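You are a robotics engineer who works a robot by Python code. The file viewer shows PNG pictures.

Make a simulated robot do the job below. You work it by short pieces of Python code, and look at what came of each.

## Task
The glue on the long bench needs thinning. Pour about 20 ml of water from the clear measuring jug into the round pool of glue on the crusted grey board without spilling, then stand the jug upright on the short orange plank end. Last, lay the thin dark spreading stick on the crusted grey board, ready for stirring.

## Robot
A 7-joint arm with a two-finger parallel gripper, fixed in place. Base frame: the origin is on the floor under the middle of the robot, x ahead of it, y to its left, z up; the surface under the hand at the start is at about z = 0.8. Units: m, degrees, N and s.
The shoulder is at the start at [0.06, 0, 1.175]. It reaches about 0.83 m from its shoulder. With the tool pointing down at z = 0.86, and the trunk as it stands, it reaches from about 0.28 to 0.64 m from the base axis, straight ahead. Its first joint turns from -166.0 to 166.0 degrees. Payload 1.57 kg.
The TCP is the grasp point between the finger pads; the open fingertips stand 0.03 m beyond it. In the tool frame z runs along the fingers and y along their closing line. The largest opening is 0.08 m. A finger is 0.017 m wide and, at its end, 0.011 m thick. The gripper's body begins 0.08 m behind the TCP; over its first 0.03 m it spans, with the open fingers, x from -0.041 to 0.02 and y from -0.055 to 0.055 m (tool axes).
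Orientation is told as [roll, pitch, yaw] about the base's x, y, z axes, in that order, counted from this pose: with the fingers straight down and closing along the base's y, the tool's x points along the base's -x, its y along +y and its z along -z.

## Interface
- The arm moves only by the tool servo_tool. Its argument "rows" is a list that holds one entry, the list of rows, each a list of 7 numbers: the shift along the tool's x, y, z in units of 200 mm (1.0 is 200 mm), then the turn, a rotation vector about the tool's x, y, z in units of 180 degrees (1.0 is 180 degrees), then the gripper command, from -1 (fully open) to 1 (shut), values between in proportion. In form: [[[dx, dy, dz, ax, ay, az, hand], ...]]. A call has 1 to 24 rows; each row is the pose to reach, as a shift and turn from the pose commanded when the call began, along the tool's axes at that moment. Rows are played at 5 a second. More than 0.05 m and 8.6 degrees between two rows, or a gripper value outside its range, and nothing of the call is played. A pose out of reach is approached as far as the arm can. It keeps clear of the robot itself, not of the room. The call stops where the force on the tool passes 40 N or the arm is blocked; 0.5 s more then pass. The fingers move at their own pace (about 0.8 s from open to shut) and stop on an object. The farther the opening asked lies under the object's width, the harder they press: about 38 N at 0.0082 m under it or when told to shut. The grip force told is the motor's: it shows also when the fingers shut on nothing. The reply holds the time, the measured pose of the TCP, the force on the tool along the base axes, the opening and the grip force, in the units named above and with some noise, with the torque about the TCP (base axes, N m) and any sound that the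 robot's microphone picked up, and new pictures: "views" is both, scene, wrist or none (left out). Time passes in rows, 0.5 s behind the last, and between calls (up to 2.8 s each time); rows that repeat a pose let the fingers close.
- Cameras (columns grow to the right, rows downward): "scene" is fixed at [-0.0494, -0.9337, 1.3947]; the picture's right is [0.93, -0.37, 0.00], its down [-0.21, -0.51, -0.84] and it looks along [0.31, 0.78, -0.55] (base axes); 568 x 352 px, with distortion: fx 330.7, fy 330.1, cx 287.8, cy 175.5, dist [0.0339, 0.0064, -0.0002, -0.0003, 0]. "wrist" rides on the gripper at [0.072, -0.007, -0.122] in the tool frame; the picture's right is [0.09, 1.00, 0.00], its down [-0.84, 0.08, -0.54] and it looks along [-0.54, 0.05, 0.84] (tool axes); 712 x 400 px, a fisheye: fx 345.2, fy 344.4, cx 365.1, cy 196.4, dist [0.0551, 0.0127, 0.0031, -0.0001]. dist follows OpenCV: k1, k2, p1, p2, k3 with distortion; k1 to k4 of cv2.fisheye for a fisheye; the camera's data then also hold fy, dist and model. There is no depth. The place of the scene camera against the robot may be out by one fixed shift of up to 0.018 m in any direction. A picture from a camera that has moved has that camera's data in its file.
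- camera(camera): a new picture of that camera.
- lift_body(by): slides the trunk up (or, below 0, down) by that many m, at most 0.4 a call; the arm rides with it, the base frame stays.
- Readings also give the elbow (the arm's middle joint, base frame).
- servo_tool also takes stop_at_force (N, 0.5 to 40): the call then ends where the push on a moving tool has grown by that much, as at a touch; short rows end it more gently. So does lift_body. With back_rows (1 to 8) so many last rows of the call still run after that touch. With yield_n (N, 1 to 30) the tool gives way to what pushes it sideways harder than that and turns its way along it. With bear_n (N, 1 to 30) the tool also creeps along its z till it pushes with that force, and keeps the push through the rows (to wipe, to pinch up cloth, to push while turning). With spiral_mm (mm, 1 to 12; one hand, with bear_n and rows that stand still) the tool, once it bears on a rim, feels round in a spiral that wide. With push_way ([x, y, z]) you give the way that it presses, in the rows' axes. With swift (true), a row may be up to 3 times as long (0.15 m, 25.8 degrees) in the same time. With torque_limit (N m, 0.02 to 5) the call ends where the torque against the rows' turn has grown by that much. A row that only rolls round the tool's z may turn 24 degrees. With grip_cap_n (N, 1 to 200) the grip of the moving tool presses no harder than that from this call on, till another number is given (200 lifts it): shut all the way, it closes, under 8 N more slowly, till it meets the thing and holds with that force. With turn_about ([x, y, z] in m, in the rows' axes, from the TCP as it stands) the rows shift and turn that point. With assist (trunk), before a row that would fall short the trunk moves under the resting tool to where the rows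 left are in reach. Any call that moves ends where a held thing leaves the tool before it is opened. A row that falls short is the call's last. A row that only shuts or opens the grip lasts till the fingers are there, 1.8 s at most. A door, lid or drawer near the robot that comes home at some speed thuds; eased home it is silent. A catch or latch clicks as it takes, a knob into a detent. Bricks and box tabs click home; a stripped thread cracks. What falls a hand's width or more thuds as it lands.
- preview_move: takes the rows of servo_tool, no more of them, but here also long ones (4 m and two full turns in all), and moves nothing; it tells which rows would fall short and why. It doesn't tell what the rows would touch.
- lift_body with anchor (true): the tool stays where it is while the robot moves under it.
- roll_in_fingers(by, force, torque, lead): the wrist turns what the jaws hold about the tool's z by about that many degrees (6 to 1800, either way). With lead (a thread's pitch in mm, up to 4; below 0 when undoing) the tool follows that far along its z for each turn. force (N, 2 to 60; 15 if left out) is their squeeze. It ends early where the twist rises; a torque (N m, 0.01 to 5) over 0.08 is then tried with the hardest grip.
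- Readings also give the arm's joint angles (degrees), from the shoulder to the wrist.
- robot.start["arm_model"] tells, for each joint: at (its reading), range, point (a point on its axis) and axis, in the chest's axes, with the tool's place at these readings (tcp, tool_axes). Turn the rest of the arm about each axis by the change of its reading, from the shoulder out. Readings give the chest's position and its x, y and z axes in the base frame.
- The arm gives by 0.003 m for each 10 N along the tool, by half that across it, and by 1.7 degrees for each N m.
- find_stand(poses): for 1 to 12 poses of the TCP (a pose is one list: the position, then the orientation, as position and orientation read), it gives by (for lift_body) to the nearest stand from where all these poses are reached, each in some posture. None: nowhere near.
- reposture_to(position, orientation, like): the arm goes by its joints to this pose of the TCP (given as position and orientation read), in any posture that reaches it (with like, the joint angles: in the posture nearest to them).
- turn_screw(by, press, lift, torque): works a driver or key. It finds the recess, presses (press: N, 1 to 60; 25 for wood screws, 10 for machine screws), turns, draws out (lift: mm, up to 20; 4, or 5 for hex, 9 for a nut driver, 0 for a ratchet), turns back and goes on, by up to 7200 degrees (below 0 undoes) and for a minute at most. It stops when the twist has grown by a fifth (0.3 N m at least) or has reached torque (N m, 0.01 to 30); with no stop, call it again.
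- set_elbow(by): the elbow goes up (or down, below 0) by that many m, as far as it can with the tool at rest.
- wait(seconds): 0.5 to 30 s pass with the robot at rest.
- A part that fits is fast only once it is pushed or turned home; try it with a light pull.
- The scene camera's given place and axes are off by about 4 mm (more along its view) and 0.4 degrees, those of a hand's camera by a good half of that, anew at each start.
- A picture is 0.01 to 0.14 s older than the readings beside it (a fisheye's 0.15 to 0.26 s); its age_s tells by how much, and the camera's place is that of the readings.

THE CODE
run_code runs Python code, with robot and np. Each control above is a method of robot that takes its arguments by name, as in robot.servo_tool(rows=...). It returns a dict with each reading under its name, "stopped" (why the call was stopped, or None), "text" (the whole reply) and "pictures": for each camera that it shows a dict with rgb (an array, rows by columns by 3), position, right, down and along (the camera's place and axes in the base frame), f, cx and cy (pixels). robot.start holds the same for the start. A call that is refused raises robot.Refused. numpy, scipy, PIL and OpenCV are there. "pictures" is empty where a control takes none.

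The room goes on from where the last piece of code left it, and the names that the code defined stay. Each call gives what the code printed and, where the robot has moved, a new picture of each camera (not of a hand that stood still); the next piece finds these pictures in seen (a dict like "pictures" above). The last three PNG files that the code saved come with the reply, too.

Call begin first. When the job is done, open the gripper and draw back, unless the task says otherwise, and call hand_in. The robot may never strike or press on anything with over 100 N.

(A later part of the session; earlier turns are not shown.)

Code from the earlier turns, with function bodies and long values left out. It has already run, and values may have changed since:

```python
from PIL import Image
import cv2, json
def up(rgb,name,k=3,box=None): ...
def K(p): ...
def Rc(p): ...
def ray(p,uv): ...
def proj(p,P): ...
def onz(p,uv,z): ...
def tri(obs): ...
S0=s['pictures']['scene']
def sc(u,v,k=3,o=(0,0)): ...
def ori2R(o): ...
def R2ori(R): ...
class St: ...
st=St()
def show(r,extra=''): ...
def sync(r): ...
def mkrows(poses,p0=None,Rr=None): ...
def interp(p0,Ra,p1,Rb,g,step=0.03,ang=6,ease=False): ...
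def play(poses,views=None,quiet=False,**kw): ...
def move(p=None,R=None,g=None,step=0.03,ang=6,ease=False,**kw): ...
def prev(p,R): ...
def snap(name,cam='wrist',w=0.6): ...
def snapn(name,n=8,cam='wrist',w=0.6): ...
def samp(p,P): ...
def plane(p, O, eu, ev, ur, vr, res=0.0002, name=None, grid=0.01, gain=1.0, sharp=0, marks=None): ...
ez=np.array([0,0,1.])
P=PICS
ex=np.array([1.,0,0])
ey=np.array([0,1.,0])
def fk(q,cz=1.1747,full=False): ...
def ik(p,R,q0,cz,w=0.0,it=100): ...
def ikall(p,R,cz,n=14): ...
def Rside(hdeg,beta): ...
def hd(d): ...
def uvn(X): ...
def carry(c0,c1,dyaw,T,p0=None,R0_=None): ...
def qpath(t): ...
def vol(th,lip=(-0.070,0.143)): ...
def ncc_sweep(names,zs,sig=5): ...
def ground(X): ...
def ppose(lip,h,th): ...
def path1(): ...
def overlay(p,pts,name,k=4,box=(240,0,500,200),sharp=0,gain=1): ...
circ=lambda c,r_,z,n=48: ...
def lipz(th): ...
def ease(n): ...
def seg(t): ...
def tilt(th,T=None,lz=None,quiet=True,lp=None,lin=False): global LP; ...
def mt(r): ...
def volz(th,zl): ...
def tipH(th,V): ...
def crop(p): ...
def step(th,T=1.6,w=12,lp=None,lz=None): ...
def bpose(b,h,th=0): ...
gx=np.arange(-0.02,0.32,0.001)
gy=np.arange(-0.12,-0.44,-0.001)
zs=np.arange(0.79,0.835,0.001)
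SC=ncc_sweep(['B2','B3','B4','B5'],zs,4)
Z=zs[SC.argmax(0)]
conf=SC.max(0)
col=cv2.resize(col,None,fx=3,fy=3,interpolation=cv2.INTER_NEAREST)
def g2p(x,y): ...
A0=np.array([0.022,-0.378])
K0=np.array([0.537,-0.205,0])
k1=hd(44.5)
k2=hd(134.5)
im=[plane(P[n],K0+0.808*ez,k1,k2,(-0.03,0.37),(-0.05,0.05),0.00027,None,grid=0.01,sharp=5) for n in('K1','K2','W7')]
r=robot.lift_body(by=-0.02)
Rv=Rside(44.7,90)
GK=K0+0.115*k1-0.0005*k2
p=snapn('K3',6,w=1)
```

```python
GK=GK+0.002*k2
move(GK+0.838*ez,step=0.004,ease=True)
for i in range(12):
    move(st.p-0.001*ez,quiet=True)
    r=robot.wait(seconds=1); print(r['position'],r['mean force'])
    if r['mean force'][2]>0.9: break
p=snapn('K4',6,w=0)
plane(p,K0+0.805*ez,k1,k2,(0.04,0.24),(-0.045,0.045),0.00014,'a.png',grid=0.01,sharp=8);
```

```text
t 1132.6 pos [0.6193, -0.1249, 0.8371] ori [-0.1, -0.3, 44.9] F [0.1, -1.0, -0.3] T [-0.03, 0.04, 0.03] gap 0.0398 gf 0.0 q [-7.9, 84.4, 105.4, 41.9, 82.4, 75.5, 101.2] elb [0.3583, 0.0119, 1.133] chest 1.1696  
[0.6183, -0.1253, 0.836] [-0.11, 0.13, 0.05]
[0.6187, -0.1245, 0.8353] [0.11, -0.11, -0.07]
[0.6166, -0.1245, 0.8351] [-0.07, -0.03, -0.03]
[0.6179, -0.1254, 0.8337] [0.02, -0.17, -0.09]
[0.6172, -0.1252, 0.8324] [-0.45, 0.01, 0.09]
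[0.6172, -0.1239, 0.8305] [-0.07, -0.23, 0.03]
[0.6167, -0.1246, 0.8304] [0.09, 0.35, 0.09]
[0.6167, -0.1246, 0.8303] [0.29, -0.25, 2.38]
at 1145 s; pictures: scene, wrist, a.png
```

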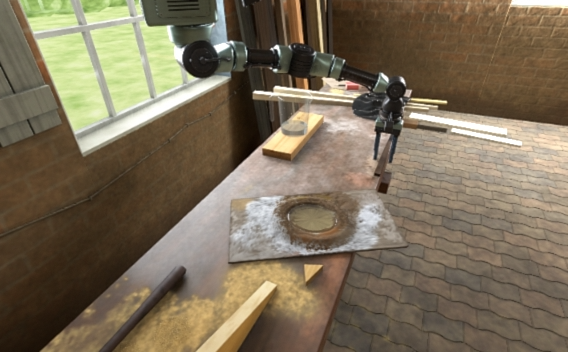

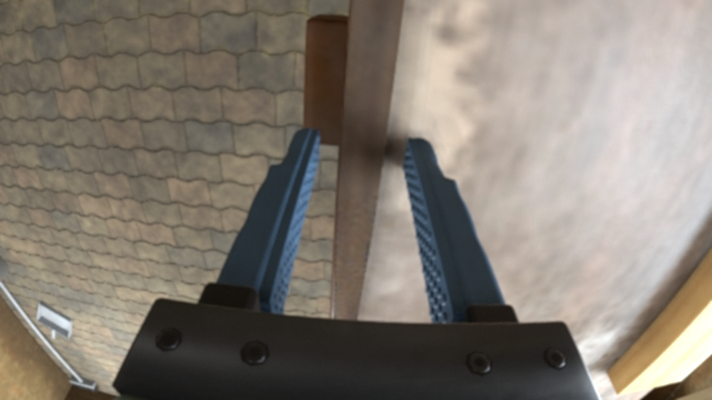

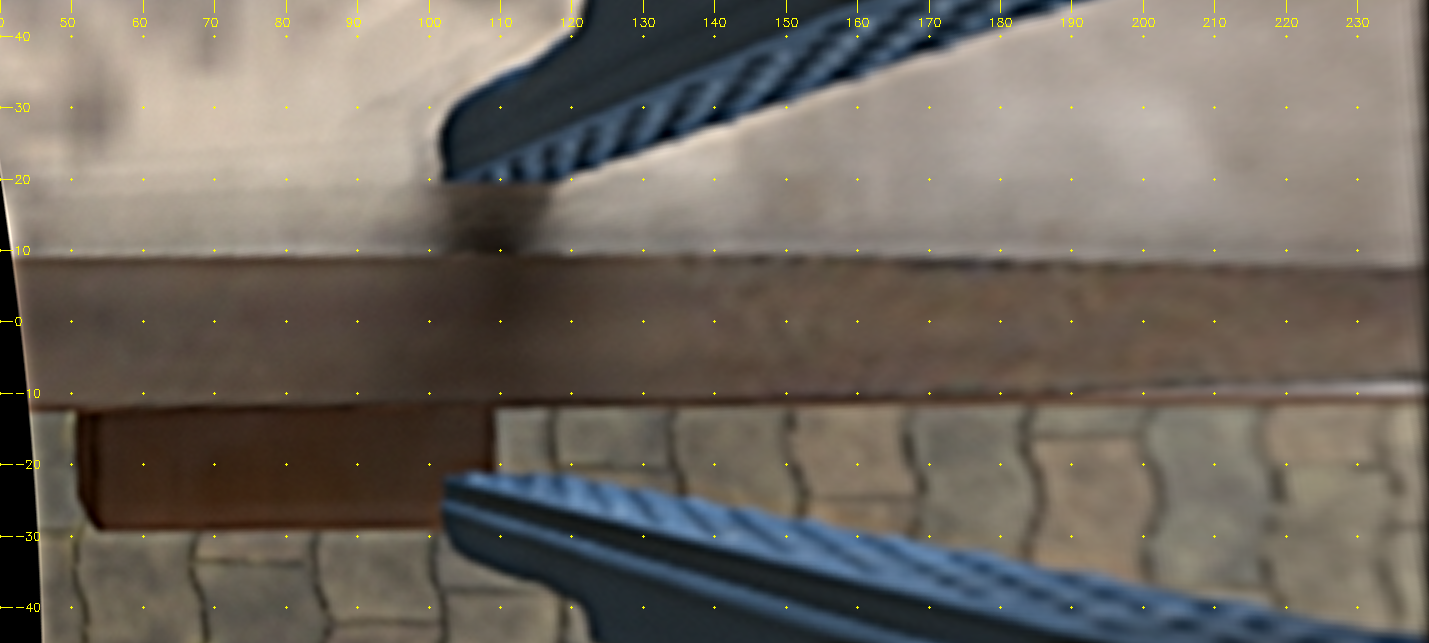

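```python
move(st.p+0.0024*ez+0.0005*k2,quiet=True); r=robot.wait(seconds=1.5); print(r['position'],r['mean force'])
play([(st.p,st.R,g) for g in(0.15,0.3,0.38,0.45,0.52,0.6,0.8,1,1,1)],grip_cap_n=25)
r=robot.wait(seconds=1.5); show(r); print(r['mean force']); KP=np.array(r['position']); KR=ori2R(r['orientation'])
p=snapn('K5',4,w=0)
move(st.p+0.02*ez+0.006*k2,step=0.004,ease=True)
r=robot.wait(seconds=5); print(r['mean force'],r['finger_gap'])
p=snapn('K6',4,w=0)
up(np.hstack([P[k]['rgb'][0:330,250:480] for k in('K5','K6')]),'a.png',3)
p=snapn('SK',6,'scene',0); up(p['rgb'],'b.png',8,(330,100,440,210))
```

```text
[0.6166, -0.1237, 0.8325] [0.09, -0.05, -0.1]
 t 1149.5 pos [0.6166, -0.1237, 0.8325] ori [-0.1, -0.3, 44.9] F [-0.1, 0.0, 0.1] T [0.05, 0.02, 0.02] gap 0.019 gf 21.7 q [-8.3, 84.0, 105.6, 42.5, 82.6, 74.9, 100.9] elb [0.3598, 0.0172, 1.133] chest 1.1696  
 t 1151.0 pos [0.6166, -0.1237, 0.8325] ori [-0.1, -0.3, 44.9] F [-0.6, 0.2, 0.3] T [0.01, 0.0, -0.04] gap 0.019 gf 21.4 q [-8.3, 84.0, 105.6, 42.5, 82.6, 74.9, 100.9] elb [0.3598, 0.0172, 1.133] chest 1.1696  
[-0.14, 0.24, 0.11]
 t 1153.1 pos [0.6132, -0.1199, 0.8515] ori [-0.1, -0.3, 44.9] F [0.0, -0.7, -0.1] T [0.0, 0.04, 0.0] gap 0.019 gf 21.4 q [-11.0, 86.4, 105.3, 47.6, 82.4, 76.2, 98.8] elb [0.357, 0.028, 1.1448] chest 1.1696  
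[-0.1, 0.04, -0.46] 0.019
at 1158 s; pictures: scene, wrist, a.png, b.png
```

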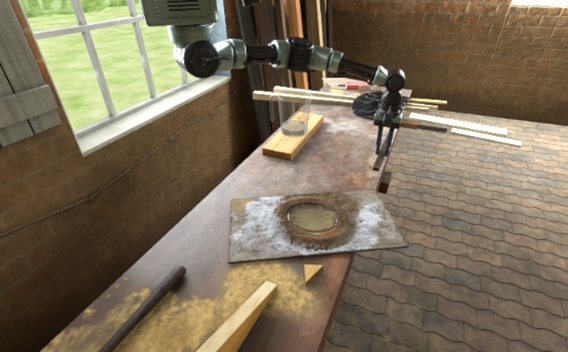

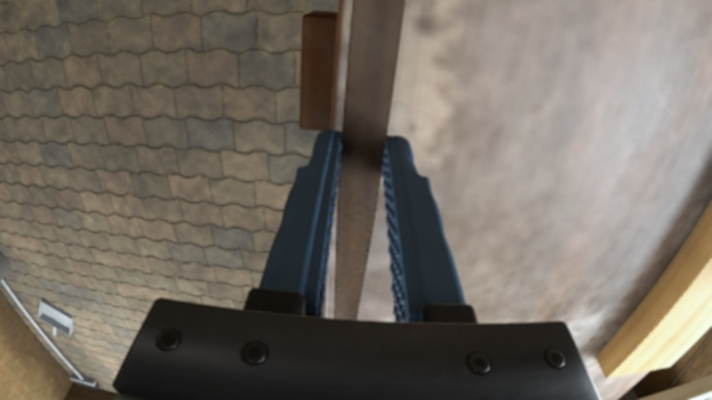

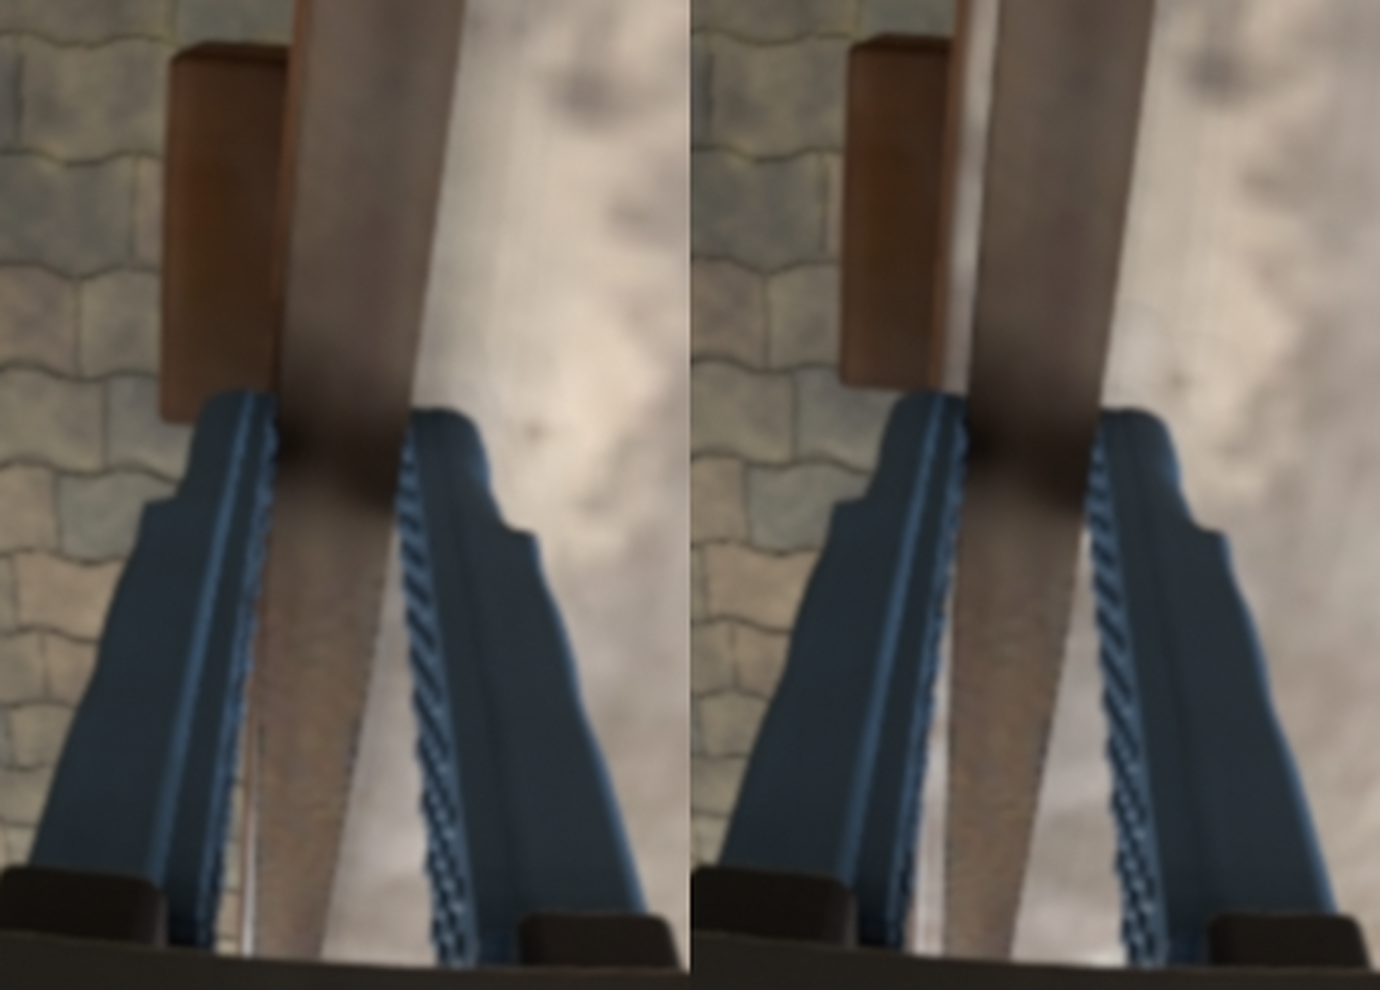

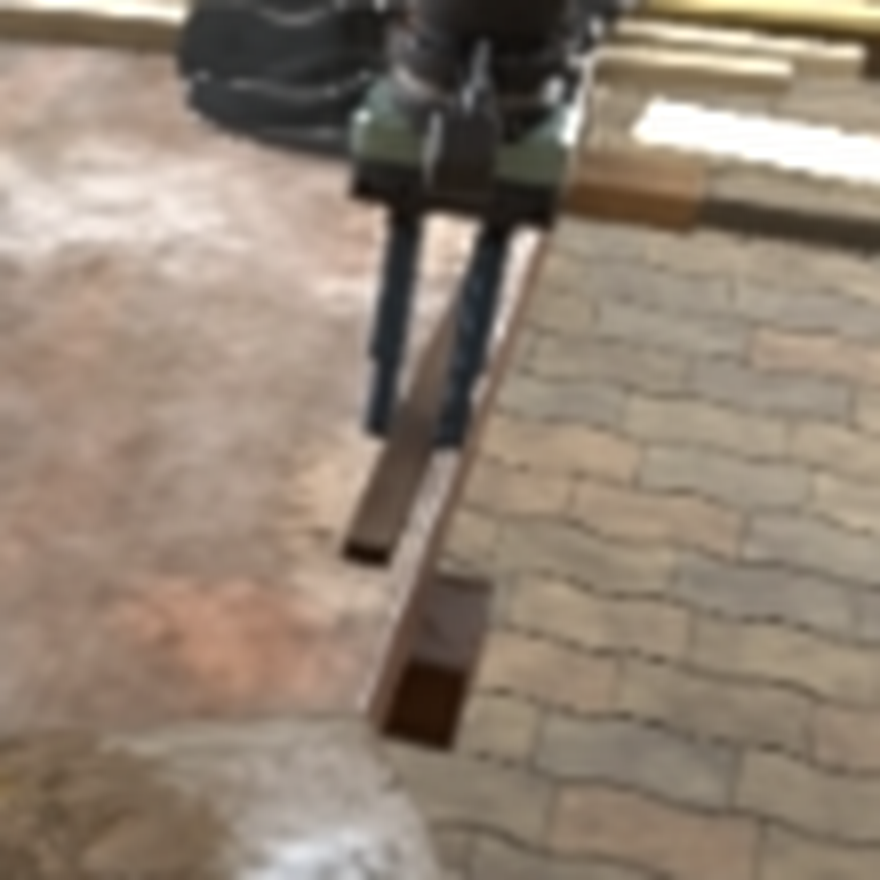

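```python
move([0.585,-0.13,0.91],ease=True,step=0.02)
r=robot.lift_body(by=0.04); sync(r); show(r)
A0=np.array([0.027,-0.375,0]); AK=48.; RK=Rside(AK+0.2,90); TK=A0+0.1135*hd(AK)
prev(TK+0.92*ez,RK)
move([0.36,-0.23,0.93],Rside(46,90),ease=True,step=0.03)
move(TK+0.92*ez,RK,ease=True,step=0.03)
move(TK+0.855*ez,RK,ease=True,step=0.015)
p=snapn('L1',5); plane(p,[0,0,0.812],ex,ey,(-0.04,0.34),(-0.42,-0.08),0.0004,'a.png',grid=0.02,sharp=4);
p=snapn('SL1',6,'scene',0); up(p['rgb'],'b.png',7,(190,150,360,290))
```

```text
t 1159.8 pos [0.5842, -0.1301, 0.9092] ori [0.1, 0.3, 45.0] F [-0.6, -0.1, 0.2] T [0.01, 0.01, 0.02] gap 0.019 gf 21.4 q [-16.9, 93.5, 103.1, 63.3, 80.6, 80.0, 90.0] elb [0.3551, 0.0564, 1.1817] chest 1.1696  
 t 1160.9 pos [0.585, -0.1308, 0.9485] ori [0.0, 0.4, 45.1] F [-0.4, 1.4, -0.2] T [0.0, 0.02, 0.0] gap 0.019 gf 21.5 q [-17.0, 93.7, 103.1, 63.4, 80.4, 80.0, 89.9] elb [0.3543, 0.0592, 1.2215] chest 1.2088  
every row is in reach
 t 1163.7 pos [0.3589, -0.2291, 0.9298] ori [0.0, -0.4, 45.9] F [0.7, 0.3, -1.4] T [-0.01, 0.03, 0.0] gap 0.019 gf 21.9 q [-16.7, 98.0, 105.4, 113.1, 88.8, 72.9, 38.9] elb [0.3544, 0.0599, 1.2432] chest 1.2088  
 t 1166.8 pos [0.1023, -0.2894, 0.9186] ori [0.0, -0.1, 48.0] F [-0.1, 0.0, -0.1] T [0.01, -0.01, 0.0] gap 0.019 gf 21.0 q [17.2, 93.5, 105.5, 131.9, 97.9, 76.2, -17.6] elb [0.3399, -0.1154, 1.217] chest 1.2088  
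 t 1168.5 pos [0.1022, -0.2892, 0.8542] ori [0.0, 0.0, 47.9] F [-0.8, 0.0, 0.2] T [-0.03, 0.05, -0.02] gap 0.019 gf 21.3 q [19.3, 87.4, 115.7, 127.6, 108.4, 71.6, -18.5] elb [0.3335, -0.1237, 1.183] chest 1.2088
at 1169 s; pictures: scene, wrist, a.png, b.png
```

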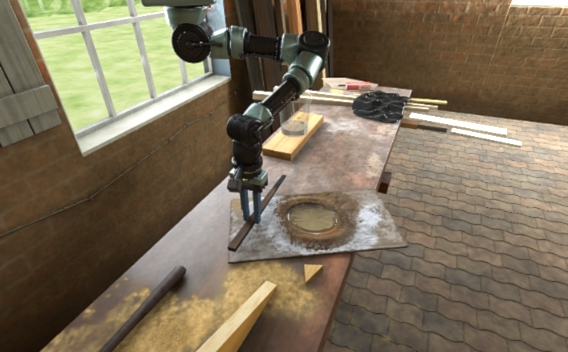

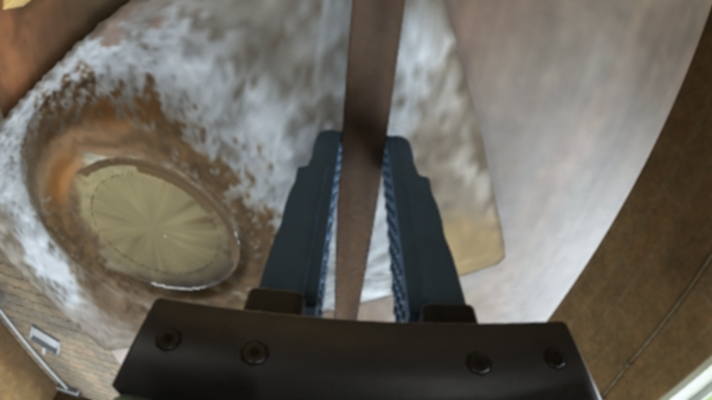

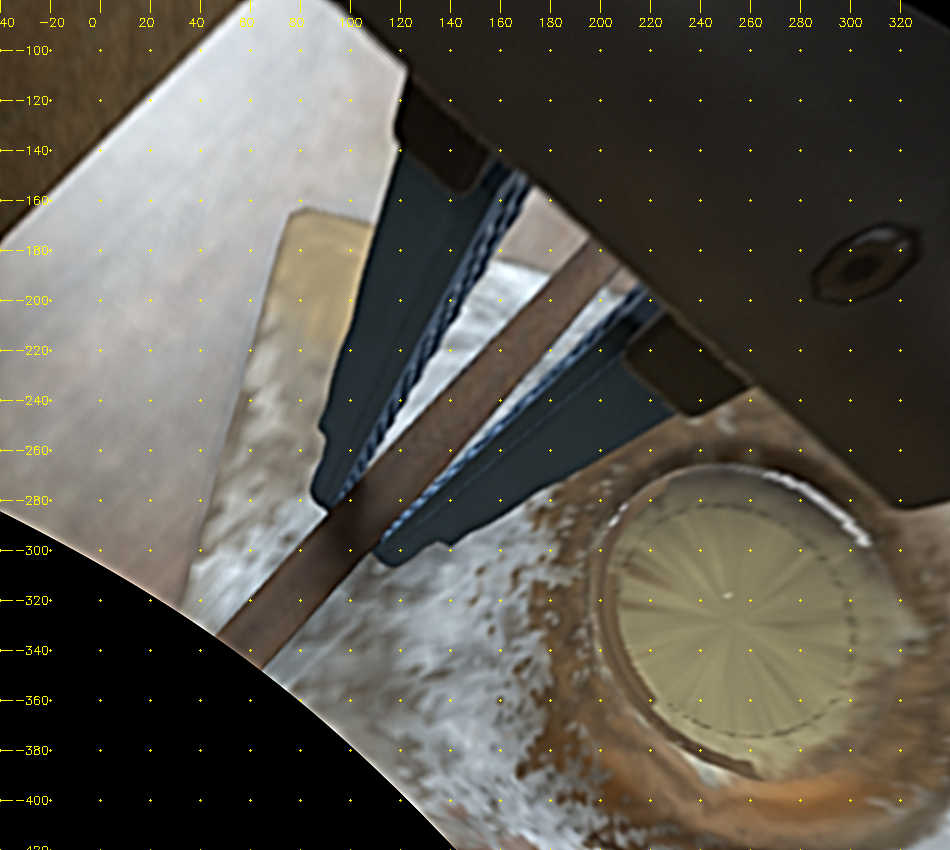

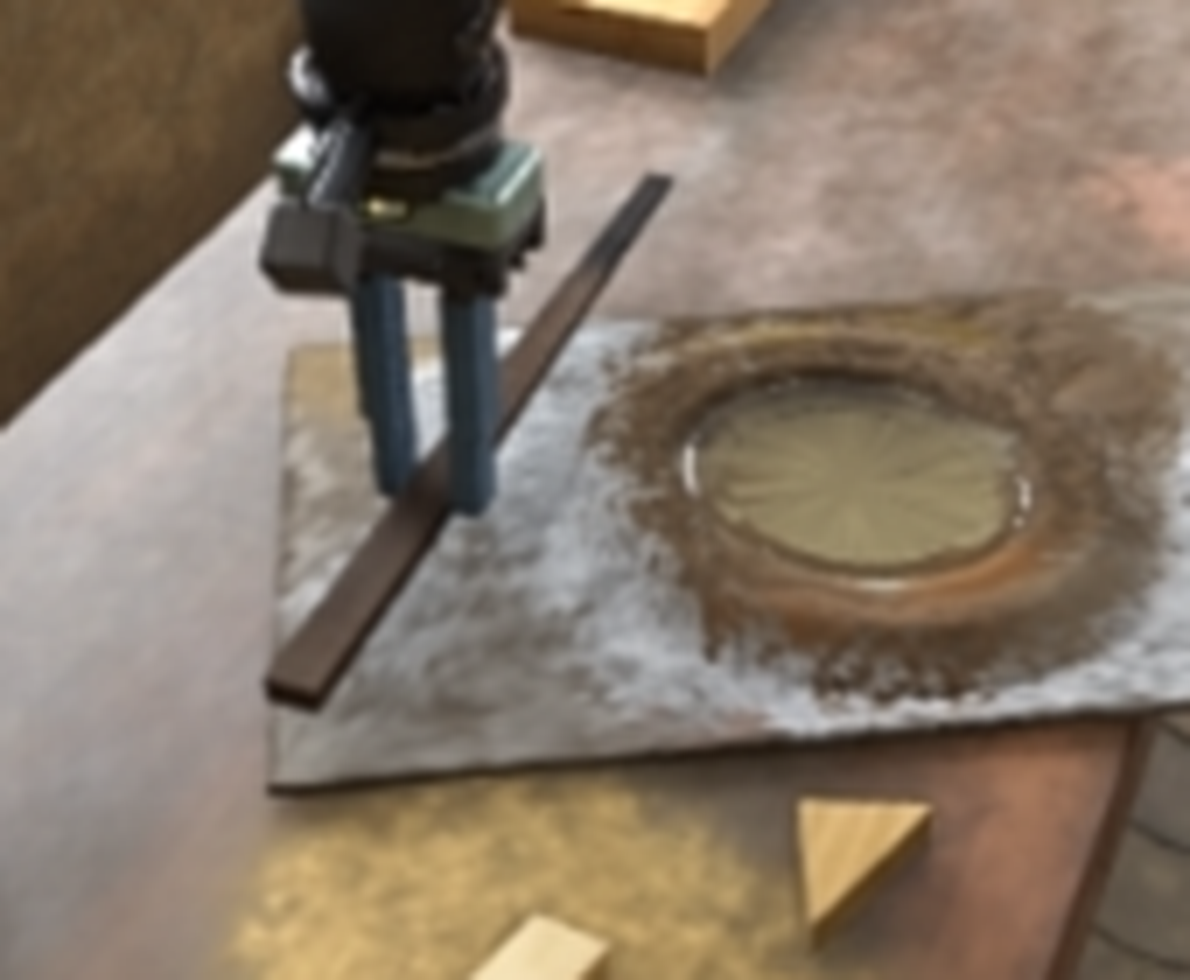

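```python
move(TK-0.003*hd(AK)+0.844*ez,RK,ease=True,step=0.004,quiet=True)
for i in range(12):
    move(st.p-0.001*ez,quiet=True)
    r=robot.wait(seconds=1.5); print(r['position'],r['mean force'],r['wrist_torque'])
    if r['mean force'][2]>0.5: break
p=snapn('SL2',6,'scene',0); up(p['rgb'],'b.png',7,(190,150,360,290))
```

```text
[0.0995, -0.2899, 0.8416] [-0.1, 0.15, -0.21] [0.02, 0.03, -0.02]
[0.0999, -0.2917, 0.8398] [0.26, 0.06, -0.39] [0.0, -0.03, -0.01]
[0.1007, -0.2902, 0.8382] [-0.02, 0.15, -0.36] [-0.02, 0.03, 0.01]
[0.0997, -0.2917, 0.8383] [0.09, 0.14, -0.21] [0.02, 0.01, 0.01]
[0.0997, -0.2917, 0.8383] [-0.03, -0.15, -0.48] [-0.03, 0.0, -0.01]
[0.0997, -0.2917, 0.8379] [0.02, -0.22, 1.58] [0.09, -0.12, 0.0]
at 1182 s; pictures: scene, wrist, b.png
```

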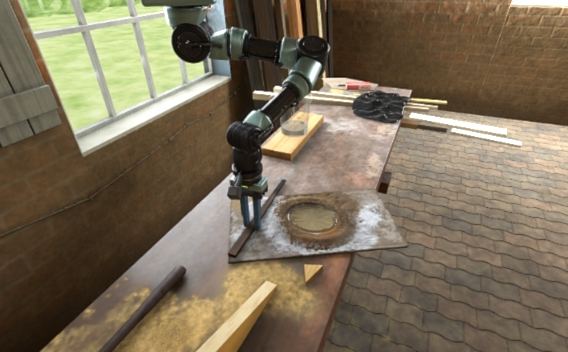

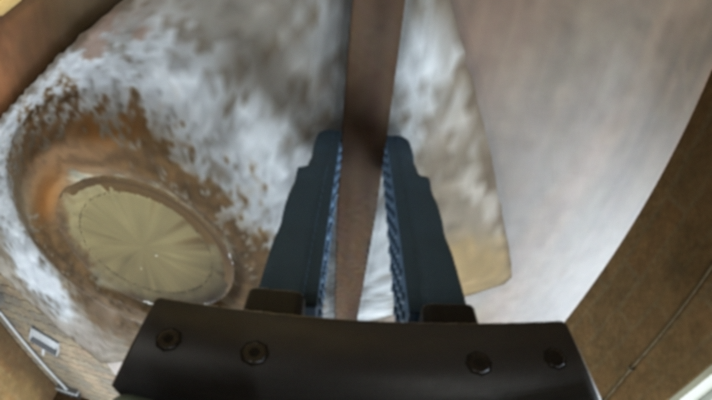

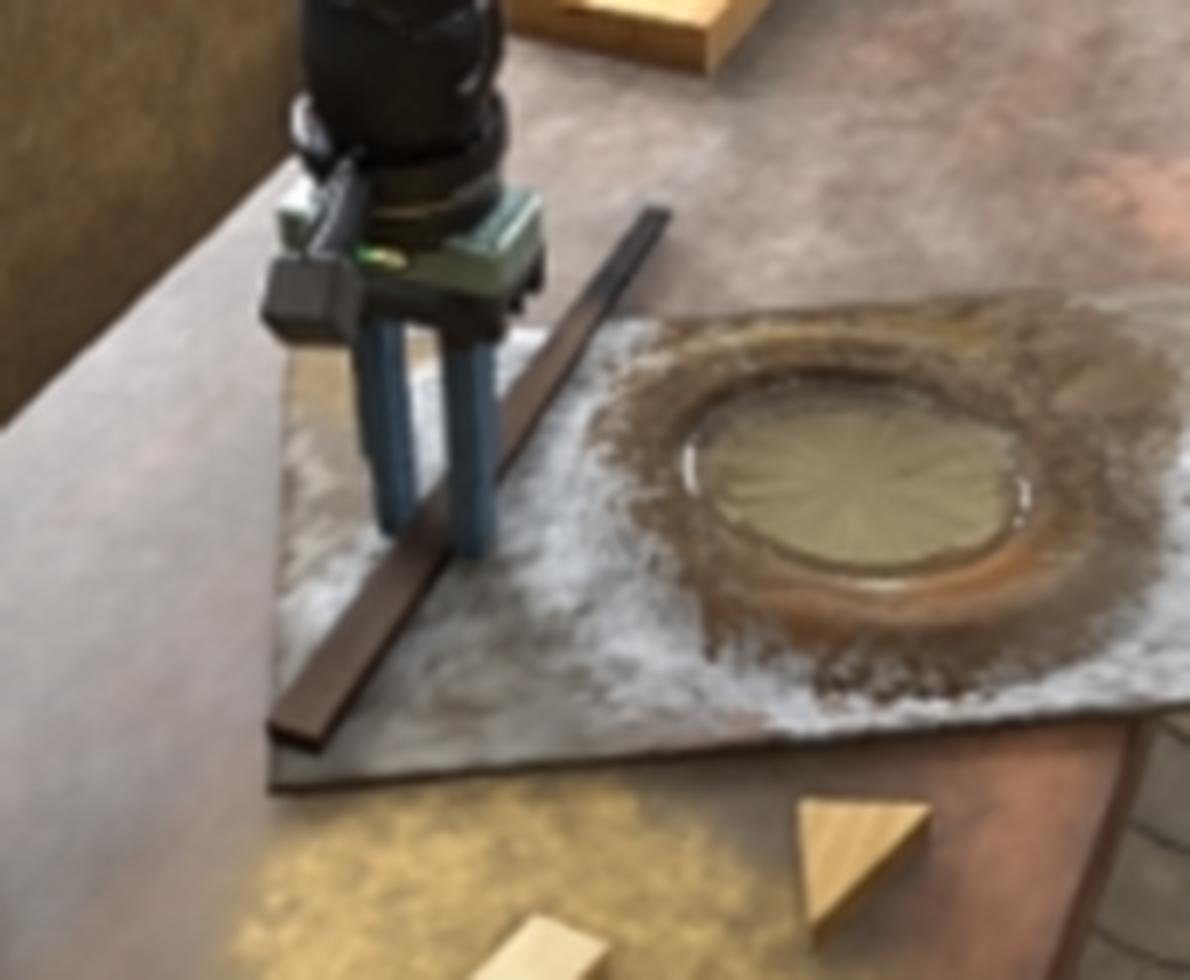

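```python
play([(st.p,st.R,g) for g in(0.7,0.55,0.48,0.4,0.3,0.1,0,0,0)],grip_cap_n=200)
robot.wait(seconds=1)
move(st.p+0.05*ez,ease=True,step=0.012)
move([0.10,-0.36,1.02],Rside(46,90),g=-1,ease=True,step=0.03)
p=snapn('F1',5); up(p['rgb'],'a.png',2)
move([0.30,-0.27,1.10],Rside(50,90),ease=True,step=0.03)
r=robot.lift_body(by=0.12); sync(r); show(r)
r=robot.wait(seconds=3)
p=snapn('SF',10,'scene',0); up(p['rgb'],'b.png',3)
d=np.abs(p['rgb']/p['rgb'][250:].mean()-S0['rgb']/S0['rgb'][250:].mean()).mean(2); up(np.clip(d*500,0,255),'c.png',2.5)
```

```text
t 1184.7 pos [0.1008, -0.2907, 0.8359] ori [-0.1, -0.2, 47.9] F [-0.6, 0.2, 0.3] T [-0.01, 0.02, 0.0] gap 0.0402 gf 0.0 q [20.6, 85.5, 117.8, 125.5, 110.7, 70.7, -18.7] elb [0.3283, -0.1326, 1.1706] chest 1.2088  
 t 1187.4 pos [0.1003, -0.2907, 0.8864] ori [0.0, -0.1, 48.0] F [-0.3, 0.6, 0.1] T [0.0, 0.01, 0.01] gap 0.0402 gf 0.1 q [19.0, 90.5, 110.6, 129.9, 103.2, 74.2, -18.6] elb [0.3359, -0.1252, 1.2009] chest 1.2088  
 t 1189.4 pos [0.0993, -0.3596, 1.017] ori [0.2, -0.5, 45.9] F [0.2, 0.3, -0.1] T [-0.02, 0.03, 0.01] gap 0.0801 gf 0.0 q [25.0, 100.9, 90.3, 117.2, 80.3, 85.3, -7.6] elb [0.3117, -0.1526, 1.2659] chest 1.2088  
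 t 1193.1 pos [0.2989, -0.2682, 1.098] ori [0.2, -0.1, 49.9] F [-0.6, 0.4, -0.4] T [0.0, -0.02, -0.01] gap 0.0801 gf 0.0 q [-10.7, 103.5, 77.5, 113.7, 72.4, 95.9, 24.7] elb [0.3501, 0.0245, 1.2844] chest 1.2088  
 t 1195.1 pos [0.2994, -0.2688, 1.2195] ori [0.2, -0.1, 49.9] F [0.1, 0.0, 0.5] T [-0.03, 0.0, -0.03] gap 0.0801 gf 0.0 q [-10.5, 103.0, 77.2, 113.8, 72.7, 96.4, 24.4] elb [0.3526, 0.0255, 1.4031] chest 1.3281
at 1198 s; pictures: scene, wrist, a.png, b.png, c.png
```

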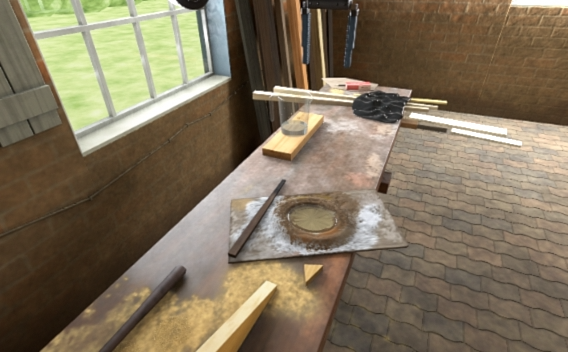

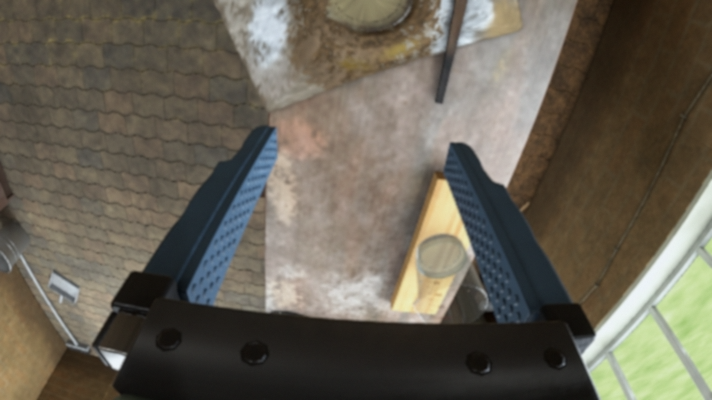

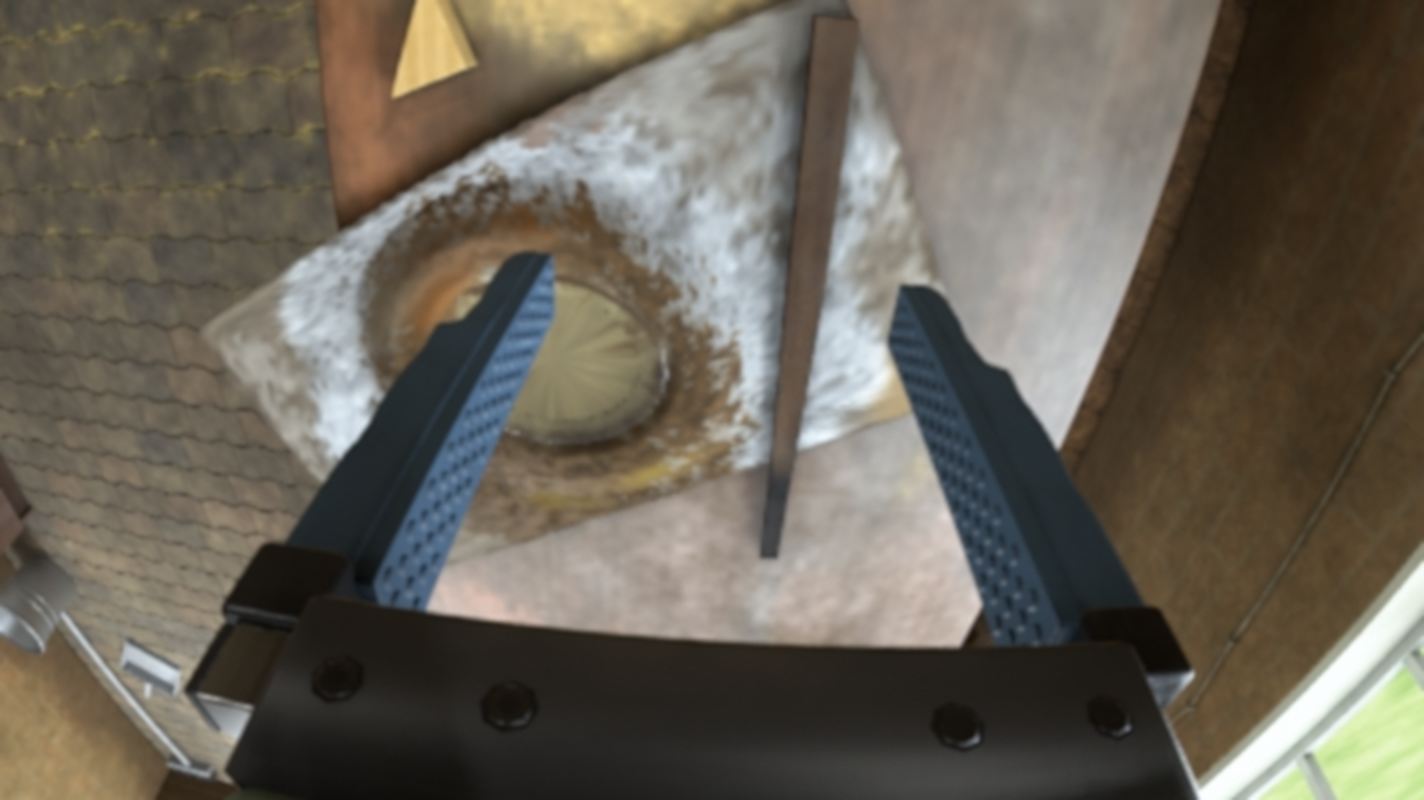

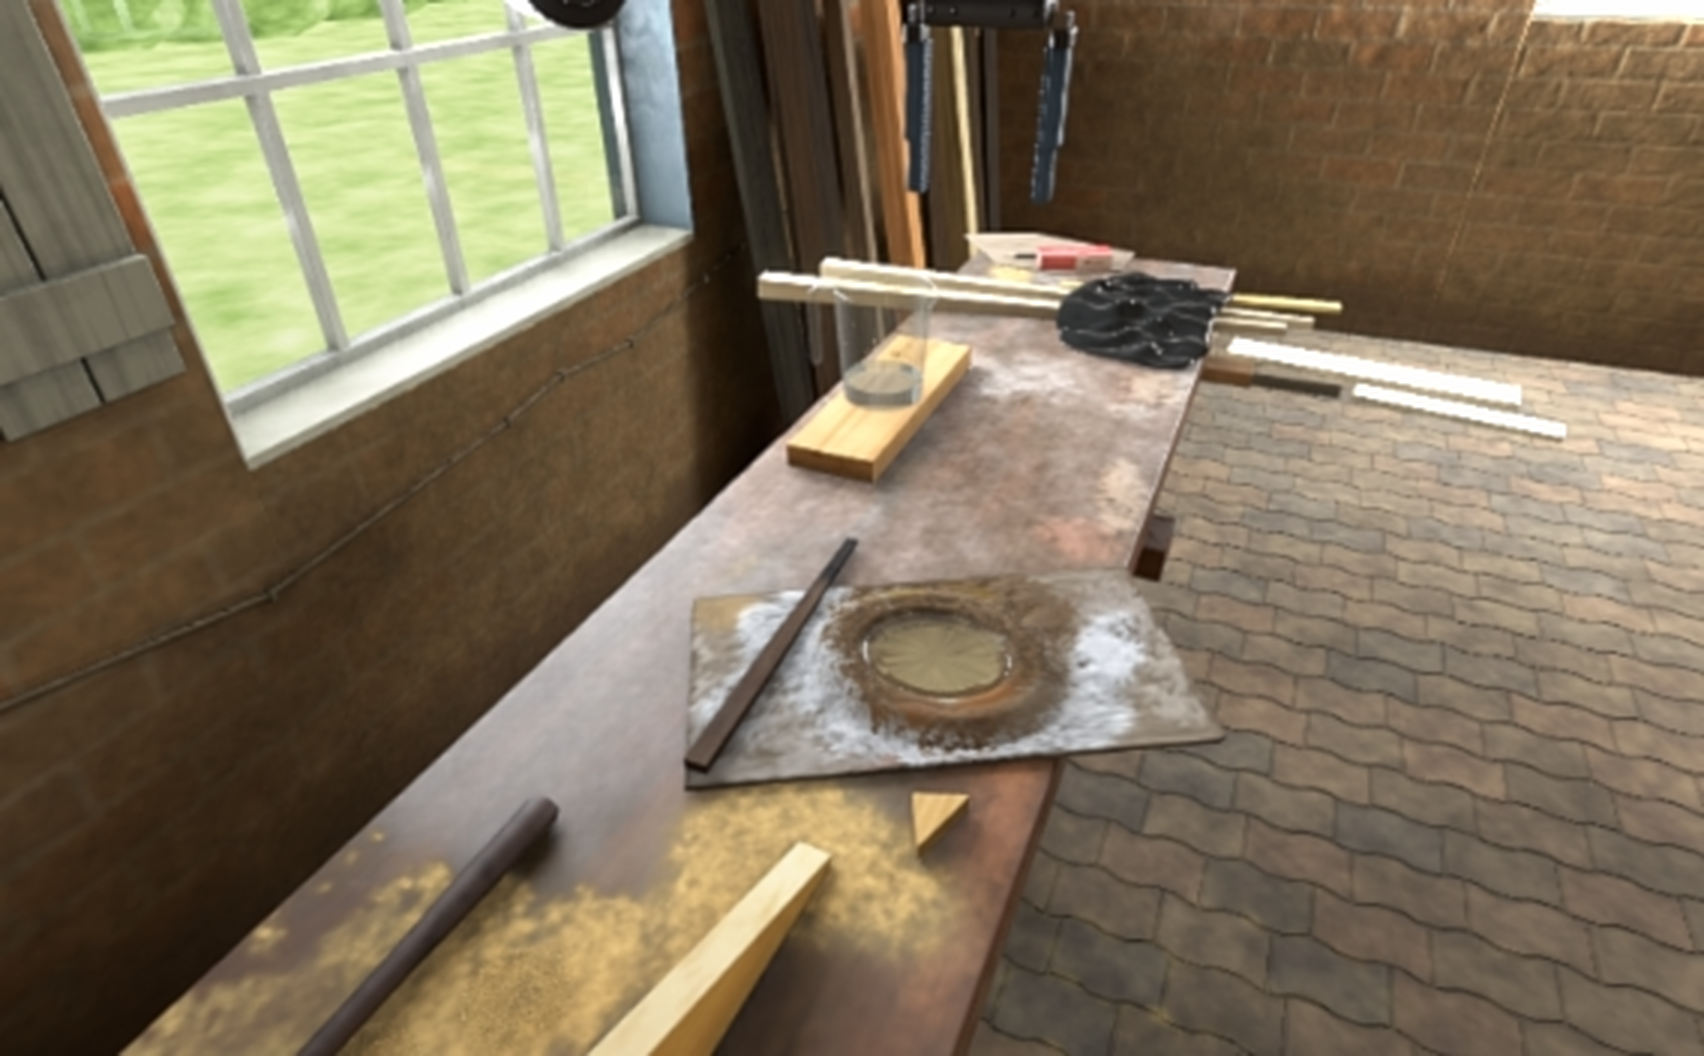

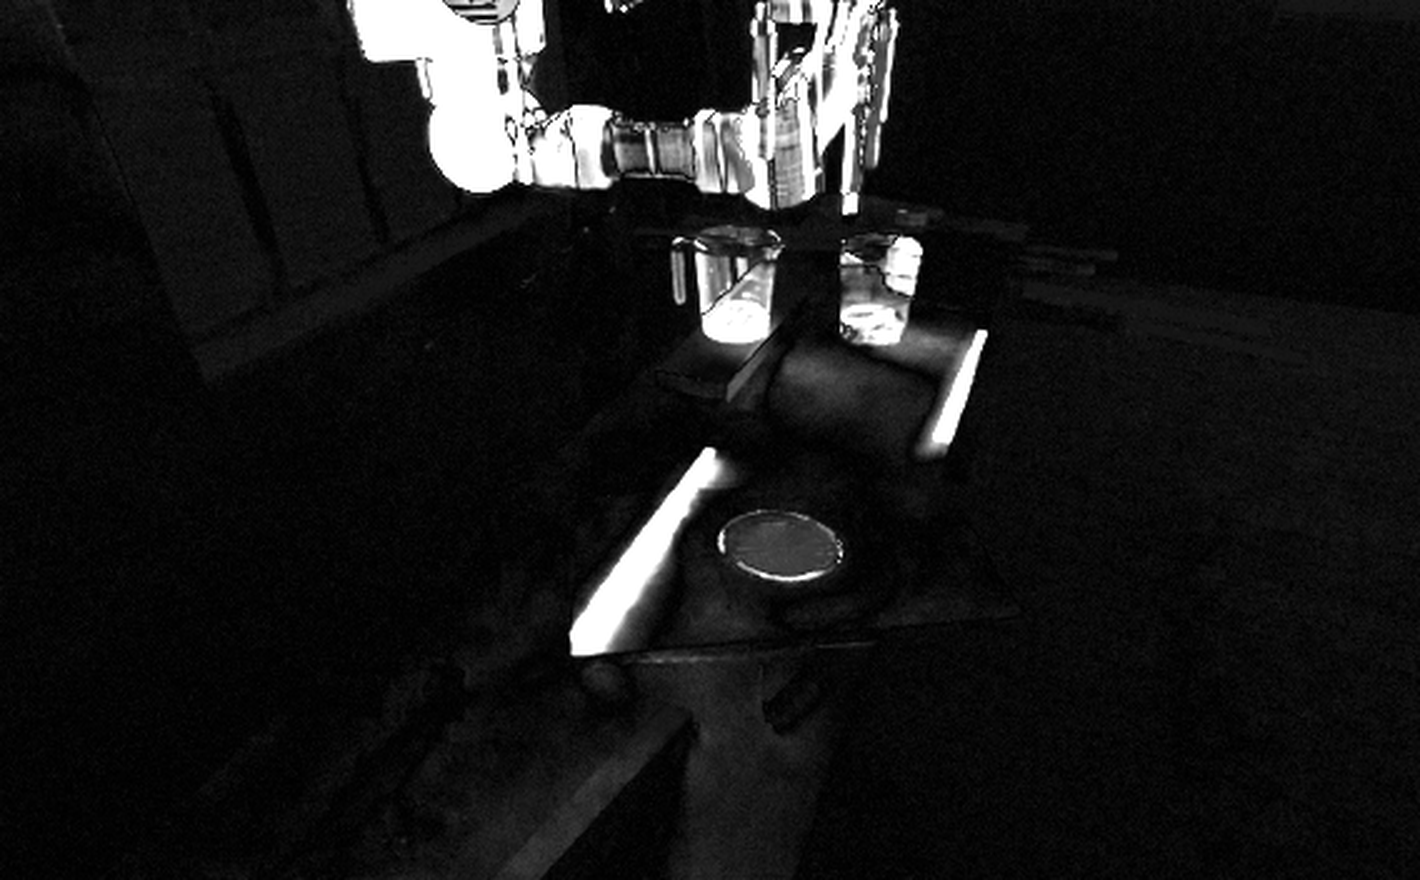

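Request:
hand_in()

```text
Handed in.
```

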